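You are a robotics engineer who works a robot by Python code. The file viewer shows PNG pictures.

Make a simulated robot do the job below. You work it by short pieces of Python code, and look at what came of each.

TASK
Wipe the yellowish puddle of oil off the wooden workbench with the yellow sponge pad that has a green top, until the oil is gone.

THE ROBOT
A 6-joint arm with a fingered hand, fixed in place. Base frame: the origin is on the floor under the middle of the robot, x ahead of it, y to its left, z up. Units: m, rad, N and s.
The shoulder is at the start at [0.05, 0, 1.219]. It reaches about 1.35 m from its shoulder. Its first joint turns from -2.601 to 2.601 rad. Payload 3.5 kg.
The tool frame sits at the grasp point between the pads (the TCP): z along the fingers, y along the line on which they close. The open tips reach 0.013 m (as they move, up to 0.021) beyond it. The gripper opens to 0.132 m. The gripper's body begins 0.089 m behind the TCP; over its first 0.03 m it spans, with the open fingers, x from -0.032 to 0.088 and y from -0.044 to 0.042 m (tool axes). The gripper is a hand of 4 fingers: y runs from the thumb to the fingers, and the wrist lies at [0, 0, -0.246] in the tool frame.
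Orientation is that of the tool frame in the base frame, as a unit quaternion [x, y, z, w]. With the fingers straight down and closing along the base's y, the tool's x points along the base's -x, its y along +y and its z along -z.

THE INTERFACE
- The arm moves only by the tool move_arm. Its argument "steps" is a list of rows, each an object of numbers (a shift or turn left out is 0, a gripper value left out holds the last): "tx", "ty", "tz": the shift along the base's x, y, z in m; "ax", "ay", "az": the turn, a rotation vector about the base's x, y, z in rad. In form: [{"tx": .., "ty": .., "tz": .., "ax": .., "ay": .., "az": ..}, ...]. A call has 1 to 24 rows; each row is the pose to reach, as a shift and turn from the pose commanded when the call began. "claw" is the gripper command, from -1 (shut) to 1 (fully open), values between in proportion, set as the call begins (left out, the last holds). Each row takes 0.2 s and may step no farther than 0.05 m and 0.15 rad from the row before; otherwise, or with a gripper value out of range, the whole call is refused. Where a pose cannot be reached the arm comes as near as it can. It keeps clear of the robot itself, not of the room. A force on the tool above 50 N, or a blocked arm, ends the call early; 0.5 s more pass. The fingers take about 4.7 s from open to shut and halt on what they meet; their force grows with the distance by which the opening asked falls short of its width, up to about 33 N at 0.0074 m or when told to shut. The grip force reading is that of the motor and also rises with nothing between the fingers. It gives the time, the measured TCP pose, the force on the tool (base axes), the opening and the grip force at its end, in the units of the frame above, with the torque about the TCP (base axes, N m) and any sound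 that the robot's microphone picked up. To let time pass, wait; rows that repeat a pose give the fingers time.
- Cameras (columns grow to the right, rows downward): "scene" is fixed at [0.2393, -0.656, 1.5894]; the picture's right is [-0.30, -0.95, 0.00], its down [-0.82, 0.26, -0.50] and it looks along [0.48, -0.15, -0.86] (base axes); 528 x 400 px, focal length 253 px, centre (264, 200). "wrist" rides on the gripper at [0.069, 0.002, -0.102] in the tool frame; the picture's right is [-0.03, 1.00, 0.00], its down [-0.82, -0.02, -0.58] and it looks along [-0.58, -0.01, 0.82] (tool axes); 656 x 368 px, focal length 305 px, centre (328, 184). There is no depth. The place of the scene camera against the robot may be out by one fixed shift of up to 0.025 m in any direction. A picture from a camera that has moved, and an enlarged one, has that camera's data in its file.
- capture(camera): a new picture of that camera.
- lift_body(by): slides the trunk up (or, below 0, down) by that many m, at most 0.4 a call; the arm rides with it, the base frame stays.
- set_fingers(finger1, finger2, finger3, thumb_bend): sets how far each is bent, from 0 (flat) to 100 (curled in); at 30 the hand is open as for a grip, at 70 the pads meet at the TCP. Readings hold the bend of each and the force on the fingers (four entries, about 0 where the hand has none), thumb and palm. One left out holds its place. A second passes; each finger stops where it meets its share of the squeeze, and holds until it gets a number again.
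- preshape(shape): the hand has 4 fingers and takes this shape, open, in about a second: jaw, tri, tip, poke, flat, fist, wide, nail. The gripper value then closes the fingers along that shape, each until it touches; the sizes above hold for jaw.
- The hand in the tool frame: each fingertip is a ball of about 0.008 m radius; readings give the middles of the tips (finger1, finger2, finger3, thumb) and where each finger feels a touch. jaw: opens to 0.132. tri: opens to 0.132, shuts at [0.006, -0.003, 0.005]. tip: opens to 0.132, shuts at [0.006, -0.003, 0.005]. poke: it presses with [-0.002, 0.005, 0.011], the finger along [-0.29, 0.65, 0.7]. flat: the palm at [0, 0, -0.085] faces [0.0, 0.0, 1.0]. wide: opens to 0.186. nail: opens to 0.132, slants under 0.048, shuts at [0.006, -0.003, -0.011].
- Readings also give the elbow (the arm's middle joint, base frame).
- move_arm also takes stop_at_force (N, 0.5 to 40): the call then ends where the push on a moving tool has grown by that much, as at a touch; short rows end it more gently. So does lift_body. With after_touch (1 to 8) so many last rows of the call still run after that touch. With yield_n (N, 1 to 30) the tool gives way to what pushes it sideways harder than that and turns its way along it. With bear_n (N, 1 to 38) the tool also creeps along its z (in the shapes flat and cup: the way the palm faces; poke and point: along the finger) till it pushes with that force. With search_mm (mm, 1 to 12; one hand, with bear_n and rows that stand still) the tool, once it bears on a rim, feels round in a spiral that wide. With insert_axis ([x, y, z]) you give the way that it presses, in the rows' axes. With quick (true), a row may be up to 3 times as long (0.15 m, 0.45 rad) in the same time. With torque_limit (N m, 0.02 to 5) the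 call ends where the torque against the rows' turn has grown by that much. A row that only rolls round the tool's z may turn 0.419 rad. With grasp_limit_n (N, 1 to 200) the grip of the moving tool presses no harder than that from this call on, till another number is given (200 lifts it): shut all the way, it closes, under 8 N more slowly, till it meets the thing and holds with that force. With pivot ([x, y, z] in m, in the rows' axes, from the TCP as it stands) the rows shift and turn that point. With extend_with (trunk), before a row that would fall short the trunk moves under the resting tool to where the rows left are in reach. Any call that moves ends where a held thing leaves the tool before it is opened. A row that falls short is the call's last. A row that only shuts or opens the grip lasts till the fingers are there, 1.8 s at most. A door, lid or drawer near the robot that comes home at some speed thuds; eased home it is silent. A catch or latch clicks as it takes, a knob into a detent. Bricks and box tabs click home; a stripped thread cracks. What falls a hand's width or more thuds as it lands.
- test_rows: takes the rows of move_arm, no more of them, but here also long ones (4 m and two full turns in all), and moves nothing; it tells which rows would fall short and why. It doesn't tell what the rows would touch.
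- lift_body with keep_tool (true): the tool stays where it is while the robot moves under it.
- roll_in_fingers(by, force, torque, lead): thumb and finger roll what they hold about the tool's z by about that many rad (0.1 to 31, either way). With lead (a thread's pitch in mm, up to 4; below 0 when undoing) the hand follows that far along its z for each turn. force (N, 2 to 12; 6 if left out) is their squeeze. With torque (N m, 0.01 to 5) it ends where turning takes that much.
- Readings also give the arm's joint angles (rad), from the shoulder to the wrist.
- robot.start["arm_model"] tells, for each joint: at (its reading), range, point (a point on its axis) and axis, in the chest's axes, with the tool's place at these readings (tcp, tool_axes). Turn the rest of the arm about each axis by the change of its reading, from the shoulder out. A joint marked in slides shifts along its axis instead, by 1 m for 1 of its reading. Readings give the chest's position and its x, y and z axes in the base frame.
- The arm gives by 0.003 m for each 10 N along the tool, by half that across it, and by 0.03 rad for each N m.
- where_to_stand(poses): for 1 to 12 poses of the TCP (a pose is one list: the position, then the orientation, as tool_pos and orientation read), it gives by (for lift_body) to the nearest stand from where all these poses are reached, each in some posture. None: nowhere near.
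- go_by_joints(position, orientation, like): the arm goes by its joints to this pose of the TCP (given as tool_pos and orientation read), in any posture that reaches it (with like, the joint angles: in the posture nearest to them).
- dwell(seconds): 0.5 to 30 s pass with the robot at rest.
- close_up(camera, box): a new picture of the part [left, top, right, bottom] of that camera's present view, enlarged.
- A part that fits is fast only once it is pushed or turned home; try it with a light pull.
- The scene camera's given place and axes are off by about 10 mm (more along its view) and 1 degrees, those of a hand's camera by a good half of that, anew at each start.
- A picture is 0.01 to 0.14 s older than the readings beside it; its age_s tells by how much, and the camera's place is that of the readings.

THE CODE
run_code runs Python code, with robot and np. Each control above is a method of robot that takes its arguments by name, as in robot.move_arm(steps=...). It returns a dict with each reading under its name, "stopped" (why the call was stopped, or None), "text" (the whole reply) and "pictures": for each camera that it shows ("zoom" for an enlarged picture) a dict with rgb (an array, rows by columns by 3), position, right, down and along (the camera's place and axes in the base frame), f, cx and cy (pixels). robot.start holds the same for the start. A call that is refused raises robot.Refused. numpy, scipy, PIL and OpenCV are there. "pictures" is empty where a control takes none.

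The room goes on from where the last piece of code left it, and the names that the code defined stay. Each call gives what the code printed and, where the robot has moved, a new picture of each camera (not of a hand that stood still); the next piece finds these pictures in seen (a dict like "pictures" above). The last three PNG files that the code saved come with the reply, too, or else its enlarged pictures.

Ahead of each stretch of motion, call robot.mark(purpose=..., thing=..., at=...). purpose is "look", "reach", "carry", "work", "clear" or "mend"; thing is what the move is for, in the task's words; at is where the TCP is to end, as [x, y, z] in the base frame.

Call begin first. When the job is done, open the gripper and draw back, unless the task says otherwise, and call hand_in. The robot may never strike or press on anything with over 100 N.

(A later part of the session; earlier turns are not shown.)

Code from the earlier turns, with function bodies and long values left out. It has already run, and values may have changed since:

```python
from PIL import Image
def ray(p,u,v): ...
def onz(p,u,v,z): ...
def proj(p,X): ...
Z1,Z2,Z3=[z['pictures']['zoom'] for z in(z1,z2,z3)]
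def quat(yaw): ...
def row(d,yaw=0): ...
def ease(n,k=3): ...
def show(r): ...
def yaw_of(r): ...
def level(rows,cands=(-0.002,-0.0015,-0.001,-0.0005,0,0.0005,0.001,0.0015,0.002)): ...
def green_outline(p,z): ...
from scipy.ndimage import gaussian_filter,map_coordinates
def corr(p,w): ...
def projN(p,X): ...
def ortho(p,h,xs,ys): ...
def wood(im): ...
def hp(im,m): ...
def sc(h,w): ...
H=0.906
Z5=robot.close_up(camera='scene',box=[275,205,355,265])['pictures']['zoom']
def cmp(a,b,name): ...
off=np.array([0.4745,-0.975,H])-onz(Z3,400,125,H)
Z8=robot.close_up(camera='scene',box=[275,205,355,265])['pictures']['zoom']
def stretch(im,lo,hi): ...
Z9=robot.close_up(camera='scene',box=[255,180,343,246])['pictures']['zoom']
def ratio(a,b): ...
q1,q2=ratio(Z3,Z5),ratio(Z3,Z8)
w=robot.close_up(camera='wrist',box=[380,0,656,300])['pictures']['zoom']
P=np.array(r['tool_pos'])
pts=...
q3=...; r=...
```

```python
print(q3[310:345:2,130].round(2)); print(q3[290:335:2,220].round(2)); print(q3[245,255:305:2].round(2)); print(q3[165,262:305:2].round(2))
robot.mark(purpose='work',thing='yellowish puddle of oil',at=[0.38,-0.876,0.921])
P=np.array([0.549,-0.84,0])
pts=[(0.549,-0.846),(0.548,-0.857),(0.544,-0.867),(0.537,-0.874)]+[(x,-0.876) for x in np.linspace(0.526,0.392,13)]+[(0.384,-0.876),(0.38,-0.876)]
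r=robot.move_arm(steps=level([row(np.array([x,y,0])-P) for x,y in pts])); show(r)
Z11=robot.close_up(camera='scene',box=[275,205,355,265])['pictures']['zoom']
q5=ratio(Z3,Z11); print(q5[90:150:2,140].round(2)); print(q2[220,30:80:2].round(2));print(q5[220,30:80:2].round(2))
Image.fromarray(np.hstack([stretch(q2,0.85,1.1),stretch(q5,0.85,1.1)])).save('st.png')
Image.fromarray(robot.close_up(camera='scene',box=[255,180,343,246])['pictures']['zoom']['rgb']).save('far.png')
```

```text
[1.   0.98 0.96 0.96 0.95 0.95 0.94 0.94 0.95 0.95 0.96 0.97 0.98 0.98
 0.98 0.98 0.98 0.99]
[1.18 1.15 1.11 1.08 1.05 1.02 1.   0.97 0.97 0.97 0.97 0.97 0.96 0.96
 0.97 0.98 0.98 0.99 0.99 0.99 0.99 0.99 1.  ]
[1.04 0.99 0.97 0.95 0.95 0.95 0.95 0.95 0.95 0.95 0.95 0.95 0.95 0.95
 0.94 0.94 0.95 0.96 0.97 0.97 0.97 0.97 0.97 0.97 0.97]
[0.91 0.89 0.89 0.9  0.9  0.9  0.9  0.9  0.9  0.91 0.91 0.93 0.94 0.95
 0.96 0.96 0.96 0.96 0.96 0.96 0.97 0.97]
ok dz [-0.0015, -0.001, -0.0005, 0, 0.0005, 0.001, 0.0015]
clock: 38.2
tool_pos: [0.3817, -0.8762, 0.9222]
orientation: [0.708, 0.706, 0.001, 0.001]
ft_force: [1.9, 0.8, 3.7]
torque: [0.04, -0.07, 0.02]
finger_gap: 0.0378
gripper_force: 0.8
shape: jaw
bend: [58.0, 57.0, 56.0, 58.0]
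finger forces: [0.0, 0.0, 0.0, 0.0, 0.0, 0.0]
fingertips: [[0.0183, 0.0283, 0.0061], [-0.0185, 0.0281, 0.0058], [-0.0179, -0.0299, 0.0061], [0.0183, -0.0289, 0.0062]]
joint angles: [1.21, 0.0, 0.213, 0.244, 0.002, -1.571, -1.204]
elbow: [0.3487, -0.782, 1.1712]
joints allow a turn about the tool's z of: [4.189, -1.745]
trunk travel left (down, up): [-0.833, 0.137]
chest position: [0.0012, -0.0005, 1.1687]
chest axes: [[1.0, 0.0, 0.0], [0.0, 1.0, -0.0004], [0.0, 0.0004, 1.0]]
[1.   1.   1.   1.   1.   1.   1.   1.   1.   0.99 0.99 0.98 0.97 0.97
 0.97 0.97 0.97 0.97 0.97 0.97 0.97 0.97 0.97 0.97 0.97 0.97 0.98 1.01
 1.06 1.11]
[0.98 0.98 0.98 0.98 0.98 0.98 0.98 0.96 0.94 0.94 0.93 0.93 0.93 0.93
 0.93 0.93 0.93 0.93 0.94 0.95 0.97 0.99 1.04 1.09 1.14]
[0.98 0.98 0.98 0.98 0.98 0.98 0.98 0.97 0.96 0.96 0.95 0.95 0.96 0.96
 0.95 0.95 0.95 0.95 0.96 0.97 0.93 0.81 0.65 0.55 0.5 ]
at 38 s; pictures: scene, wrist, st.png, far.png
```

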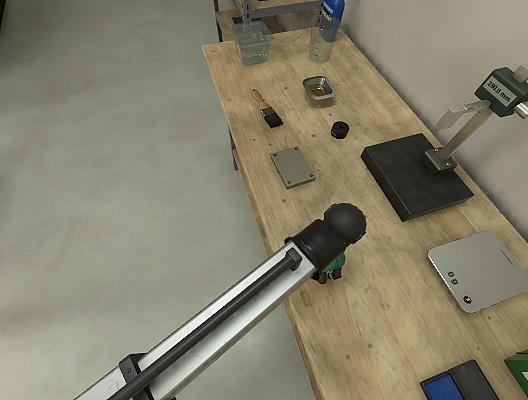

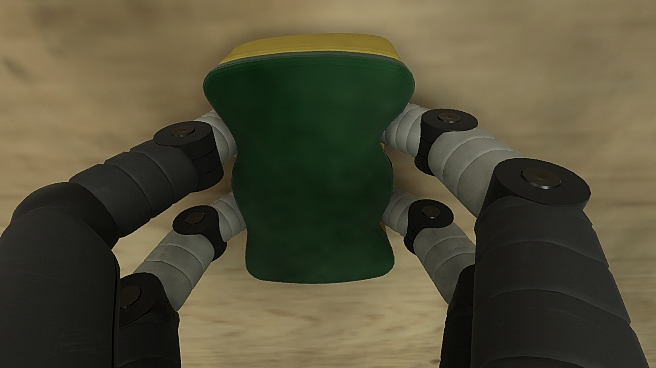

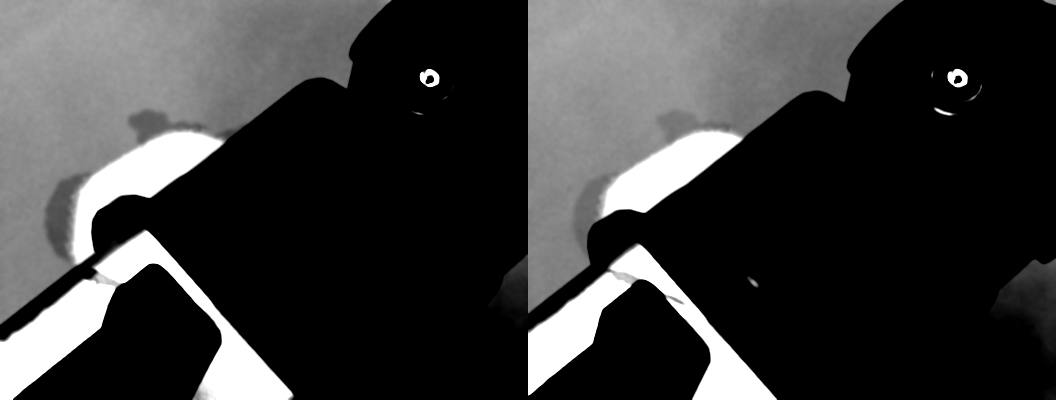

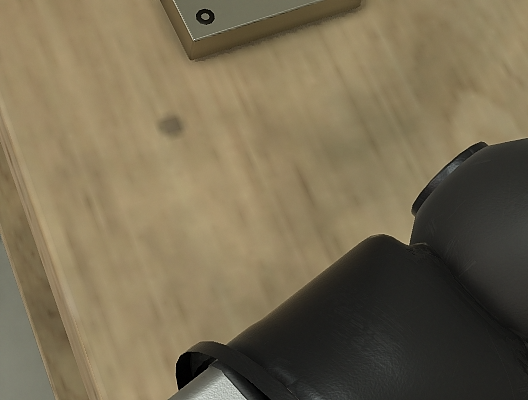

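```python
robot.mark(purpose='carry',thing='yellow sponge pad with a green top',at=[0.282,-0.9365,0.926])
r=robot.lift_body(by=0.022); print(r['tool_pos'],r['stopped'],r['finger_gap'])
if r['stopped'] is None:
    d=np.array([0.282,-0.9365,0])-np.array(r['tool_pos']); d[2]=0; dy=-1.762-yaw_of(r)
    r=robot.move_arm(steps=level([row(d*f,dy*f) for f in ease(6,2)])); show(r)
    Z12=robot.close_up(camera='scene',box=[275,205,355,265])['pictures']['zoom']
    cmp(Z3,Z12,'cmp.png')
    Z13=robot.close_up(camera='scene',box=[270,195,402,325])['pictures']['zoom']
    Image.fromarray(np.hstack([stretch(ratio(Z3,Z12),0.85,1.1),stretch(ratio(Z1,Z13),0.75,1.1)])).save('st.png')
```

```text
[0.3804, -0.8773, 0.9436] None 0.0378
ok dz [-0.0015, -0.001, -0.0005, 0, 0.0005, 0.001, 0.0015, 0.002]
clock: 40.7
tool_pos: [0.2807, -0.9373, 0.9431]
orientation: [0.77, 0.638, -0.001, 0.001]
ft_force: [0.0, 0.2, -0.1]
torque: [0.0, 0.0, -0.03]
finger_gap: 0.0379
gripper_force: 0.3
shape: jaw
bend: [58.0, 57.0, 56.0, 58.0]
finger forces: [0.0, 0.0, 0.0, 0.0, 0.0, 0.0]
fingertips: [[0.0186, 0.0268, 0.0063], [-0.0179, 0.0292, 0.007], [-0.0178, -0.0315, 0.0066], [0.0183, -0.0289, 0.0062]]
joint angles: [1.328, 0.0, 0.227, 0.257, 0.0, -1.567, -1.141]
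elbow: [0.2553, -0.8377, 1.1914]
joints allow a turn about the tool's z of: [4.014, -1.745]
trunk travel left (down, up): [-0.855, 0.115]
chest position: [-0.0003, 0.0002, 1.1895]
chest axes: [[1.0, 0.0, 0.0], [0.0, 1.0, 0.0], [0.0, 0.0, 1.0]]
at 41 s; pictures: scene, wrist, cmp.png, st.png
```

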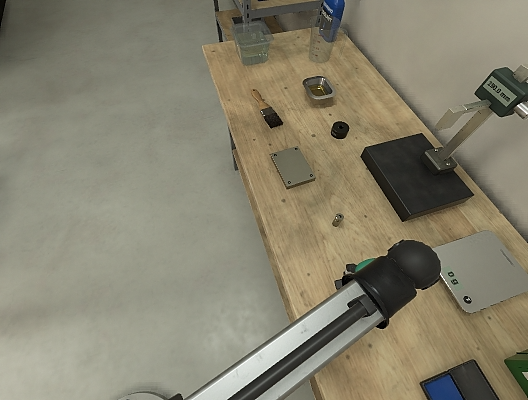

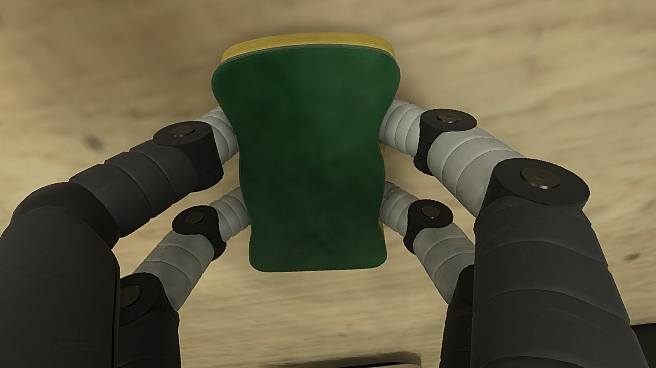

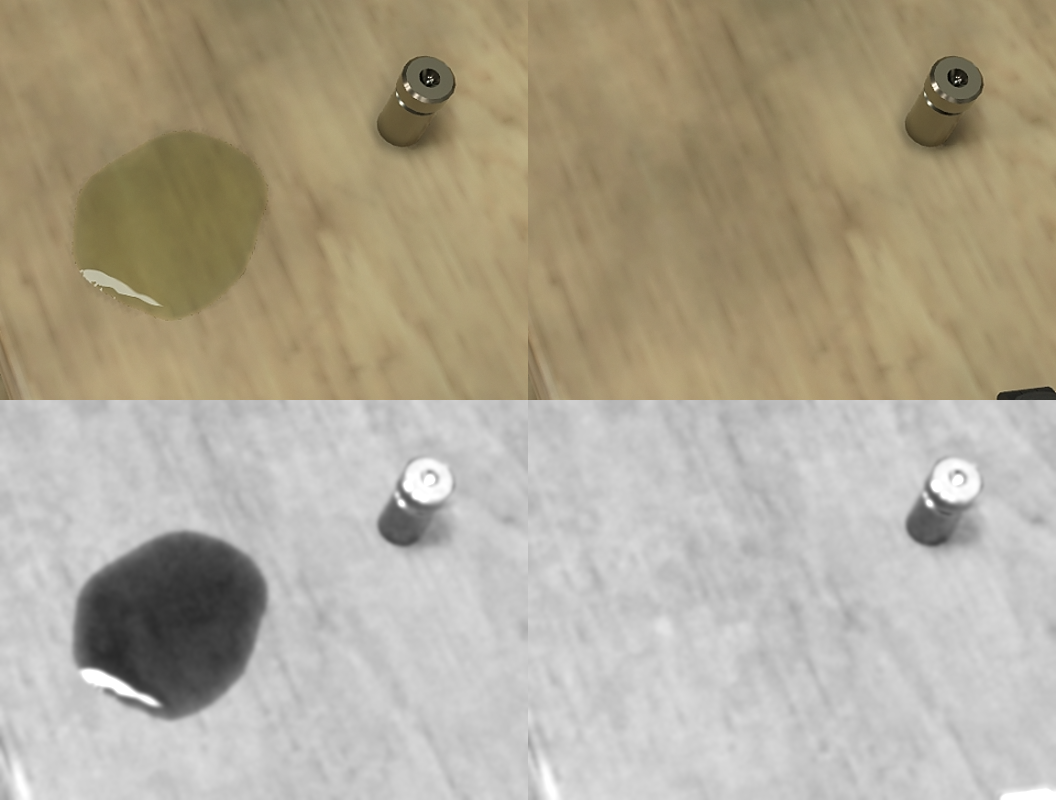

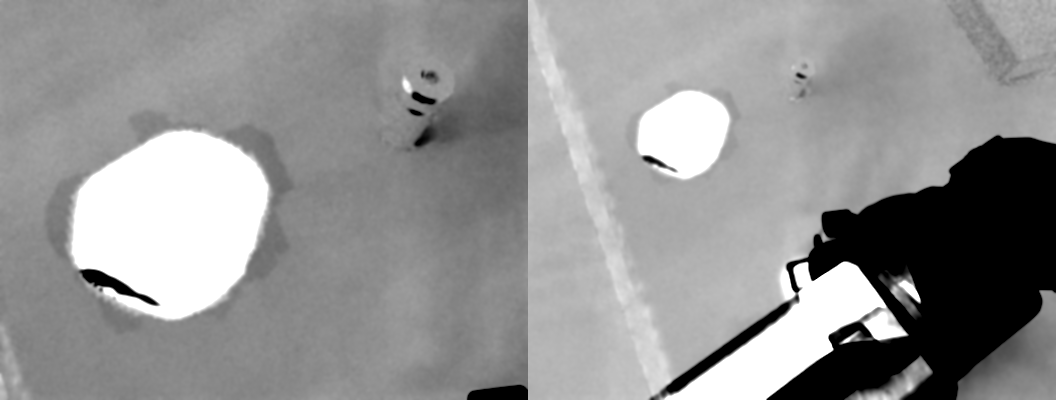

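```python
r=robot.lift_body(by=-0.017,stop_at_force=4); print(r['tool_pos'],r['ft_force'],r['stopped'])
if r['tool_pos'][2]<0.931:
    robot.mark(purpose='clear',thing='yellow sponge pad with a green top',at=[0.281,-0.937,1.04])
    r=robot.move_arm(steps=[row([0,0,0])],claw=1); show(r)
```

```text
[0.2819, -0.9357, 0.9276] [-0.9, 0.1, 0.7] None
clock: 43.4
tool_pos: [0.2819, -0.9358, 0.9276]
orientation: [0.77, 0.638, -0.002, 0.0]
ft_force: [0.6, 0.6, -0.7]
mean force: [0.07, -0.24, 0.57]
torque: [-0.01, 0.01, 0.01]
finger_gap: 0.1313
gripper_force: 0.1
shape: jaw
bend: [29.0, 30.0, 30.0, 31.0]
finger forces: [0.0, 0.0, 0.0, 0.0, 0.0, 0.0]
fingertips: [[0.0177, 0.0753, 0.005], [-0.0183, 0.0732, 0.0047], [-0.0182, -0.0742, 0.005], [0.0177, -0.0744, 0.0046]]
joint angles: [1.328, 0.0, 0.227, 0.257, -0.002, -1.567, -1.141]
elbow: [0.2574, -0.8396, 1.1749]
joints allow a turn about the tool's z of: [4.014, -1.745]
trunk travel left (down, up): [-0.838, 0.132]
chest position: [-0.0006, -0.0, 1.1738]
chest axes: [[1.0, 0.0, 0.0], [0.0, 1.0, 0.0], [0.0, 0.0, 1.0]]
at 43 s; pictures: scene, wrist
```

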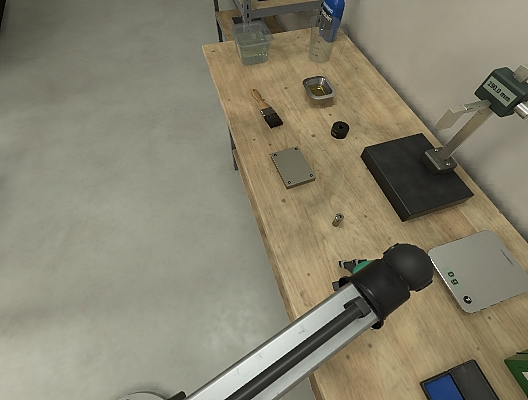

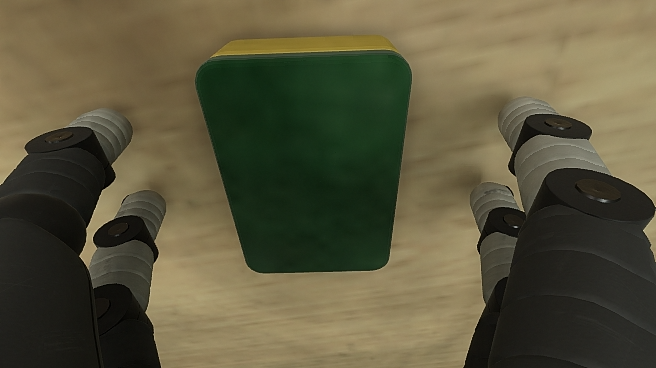

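```python
r=robot.lift_body(by=0.12); show(r)
Z14=robot.close_up(camera='scene',box=[275,205,355,265])['pictures']['zoom']
cmp(Z3,Z14,'cmp.png')
q6=ratio(Z3,Z14); print(q6[90:150:2,140].round(2))
```

```text
clock: 45.3
tool_pos: [0.2815, -0.9365, 1.0471]
orientation: [0.77, 0.638, -0.002, 0.0]
ft_force: [0.8, 0.4, -0.3]
torque: [0.0, -0.01, 0.01]
finger_gap: 0.1313
gripper_force: 0.0
shape: jaw
bend: [29.0, 30.0, 30.0, 31.0]
finger forces: [0.0, 0.0, 0.0, 0.0, 0.0, 0.1]
fingertips: [[0.0177, 0.0753, 0.005], [-0.0183, 0.0732, 0.0047], [-0.0182, -0.0742, 0.005], [0.0177, -0.0744, 0.0046]]
joint angles: [1.328, 0.0, 0.227, 0.257, -0.002, -1.567, -1.141]
elbow: [0.257, -0.8372, 1.2948]
trunk travel left (down, up): [-0.958, 0.012]
chest position: [-0.0003, 0.0011, 1.2926]
chest axes: [[1.0, 0.0, 0.0], [0.0, 1.0, 0.0], [0.0, 0.0, 1.0]]
[1.   1.   1.   1.   1.   1.   1.   1.   1.   1.   1.   1.   0.99 0.99
 0.99 0.99 0.99 0.99 0.99 0.99 0.99 0.99 0.99 0.99 0.99 0.99 1.   1.03
 1.08 1.13]
at 45 s; pictures: scene, wrist, cmp.png
```

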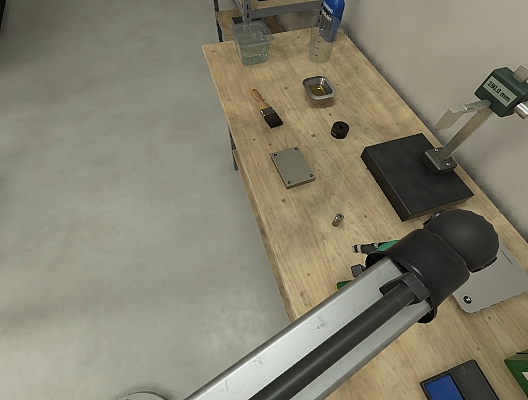

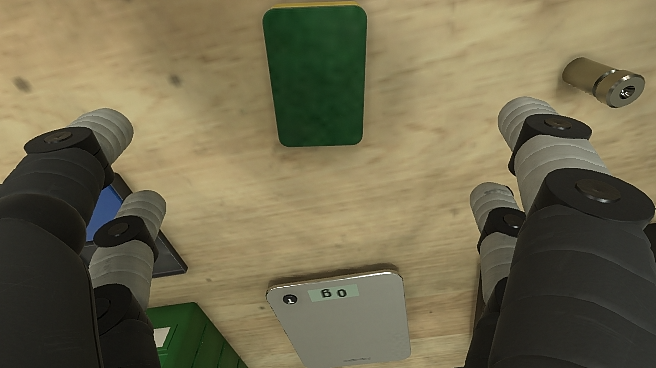

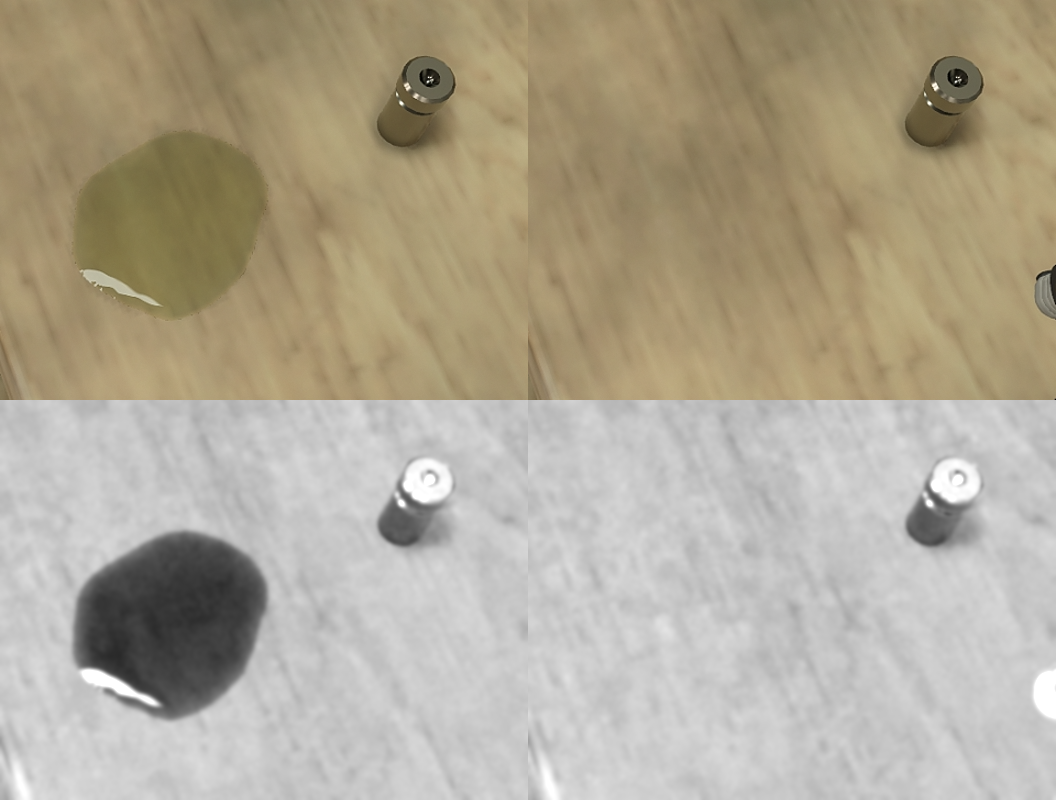

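Request:
hand_in()

```text
Handed in.
```

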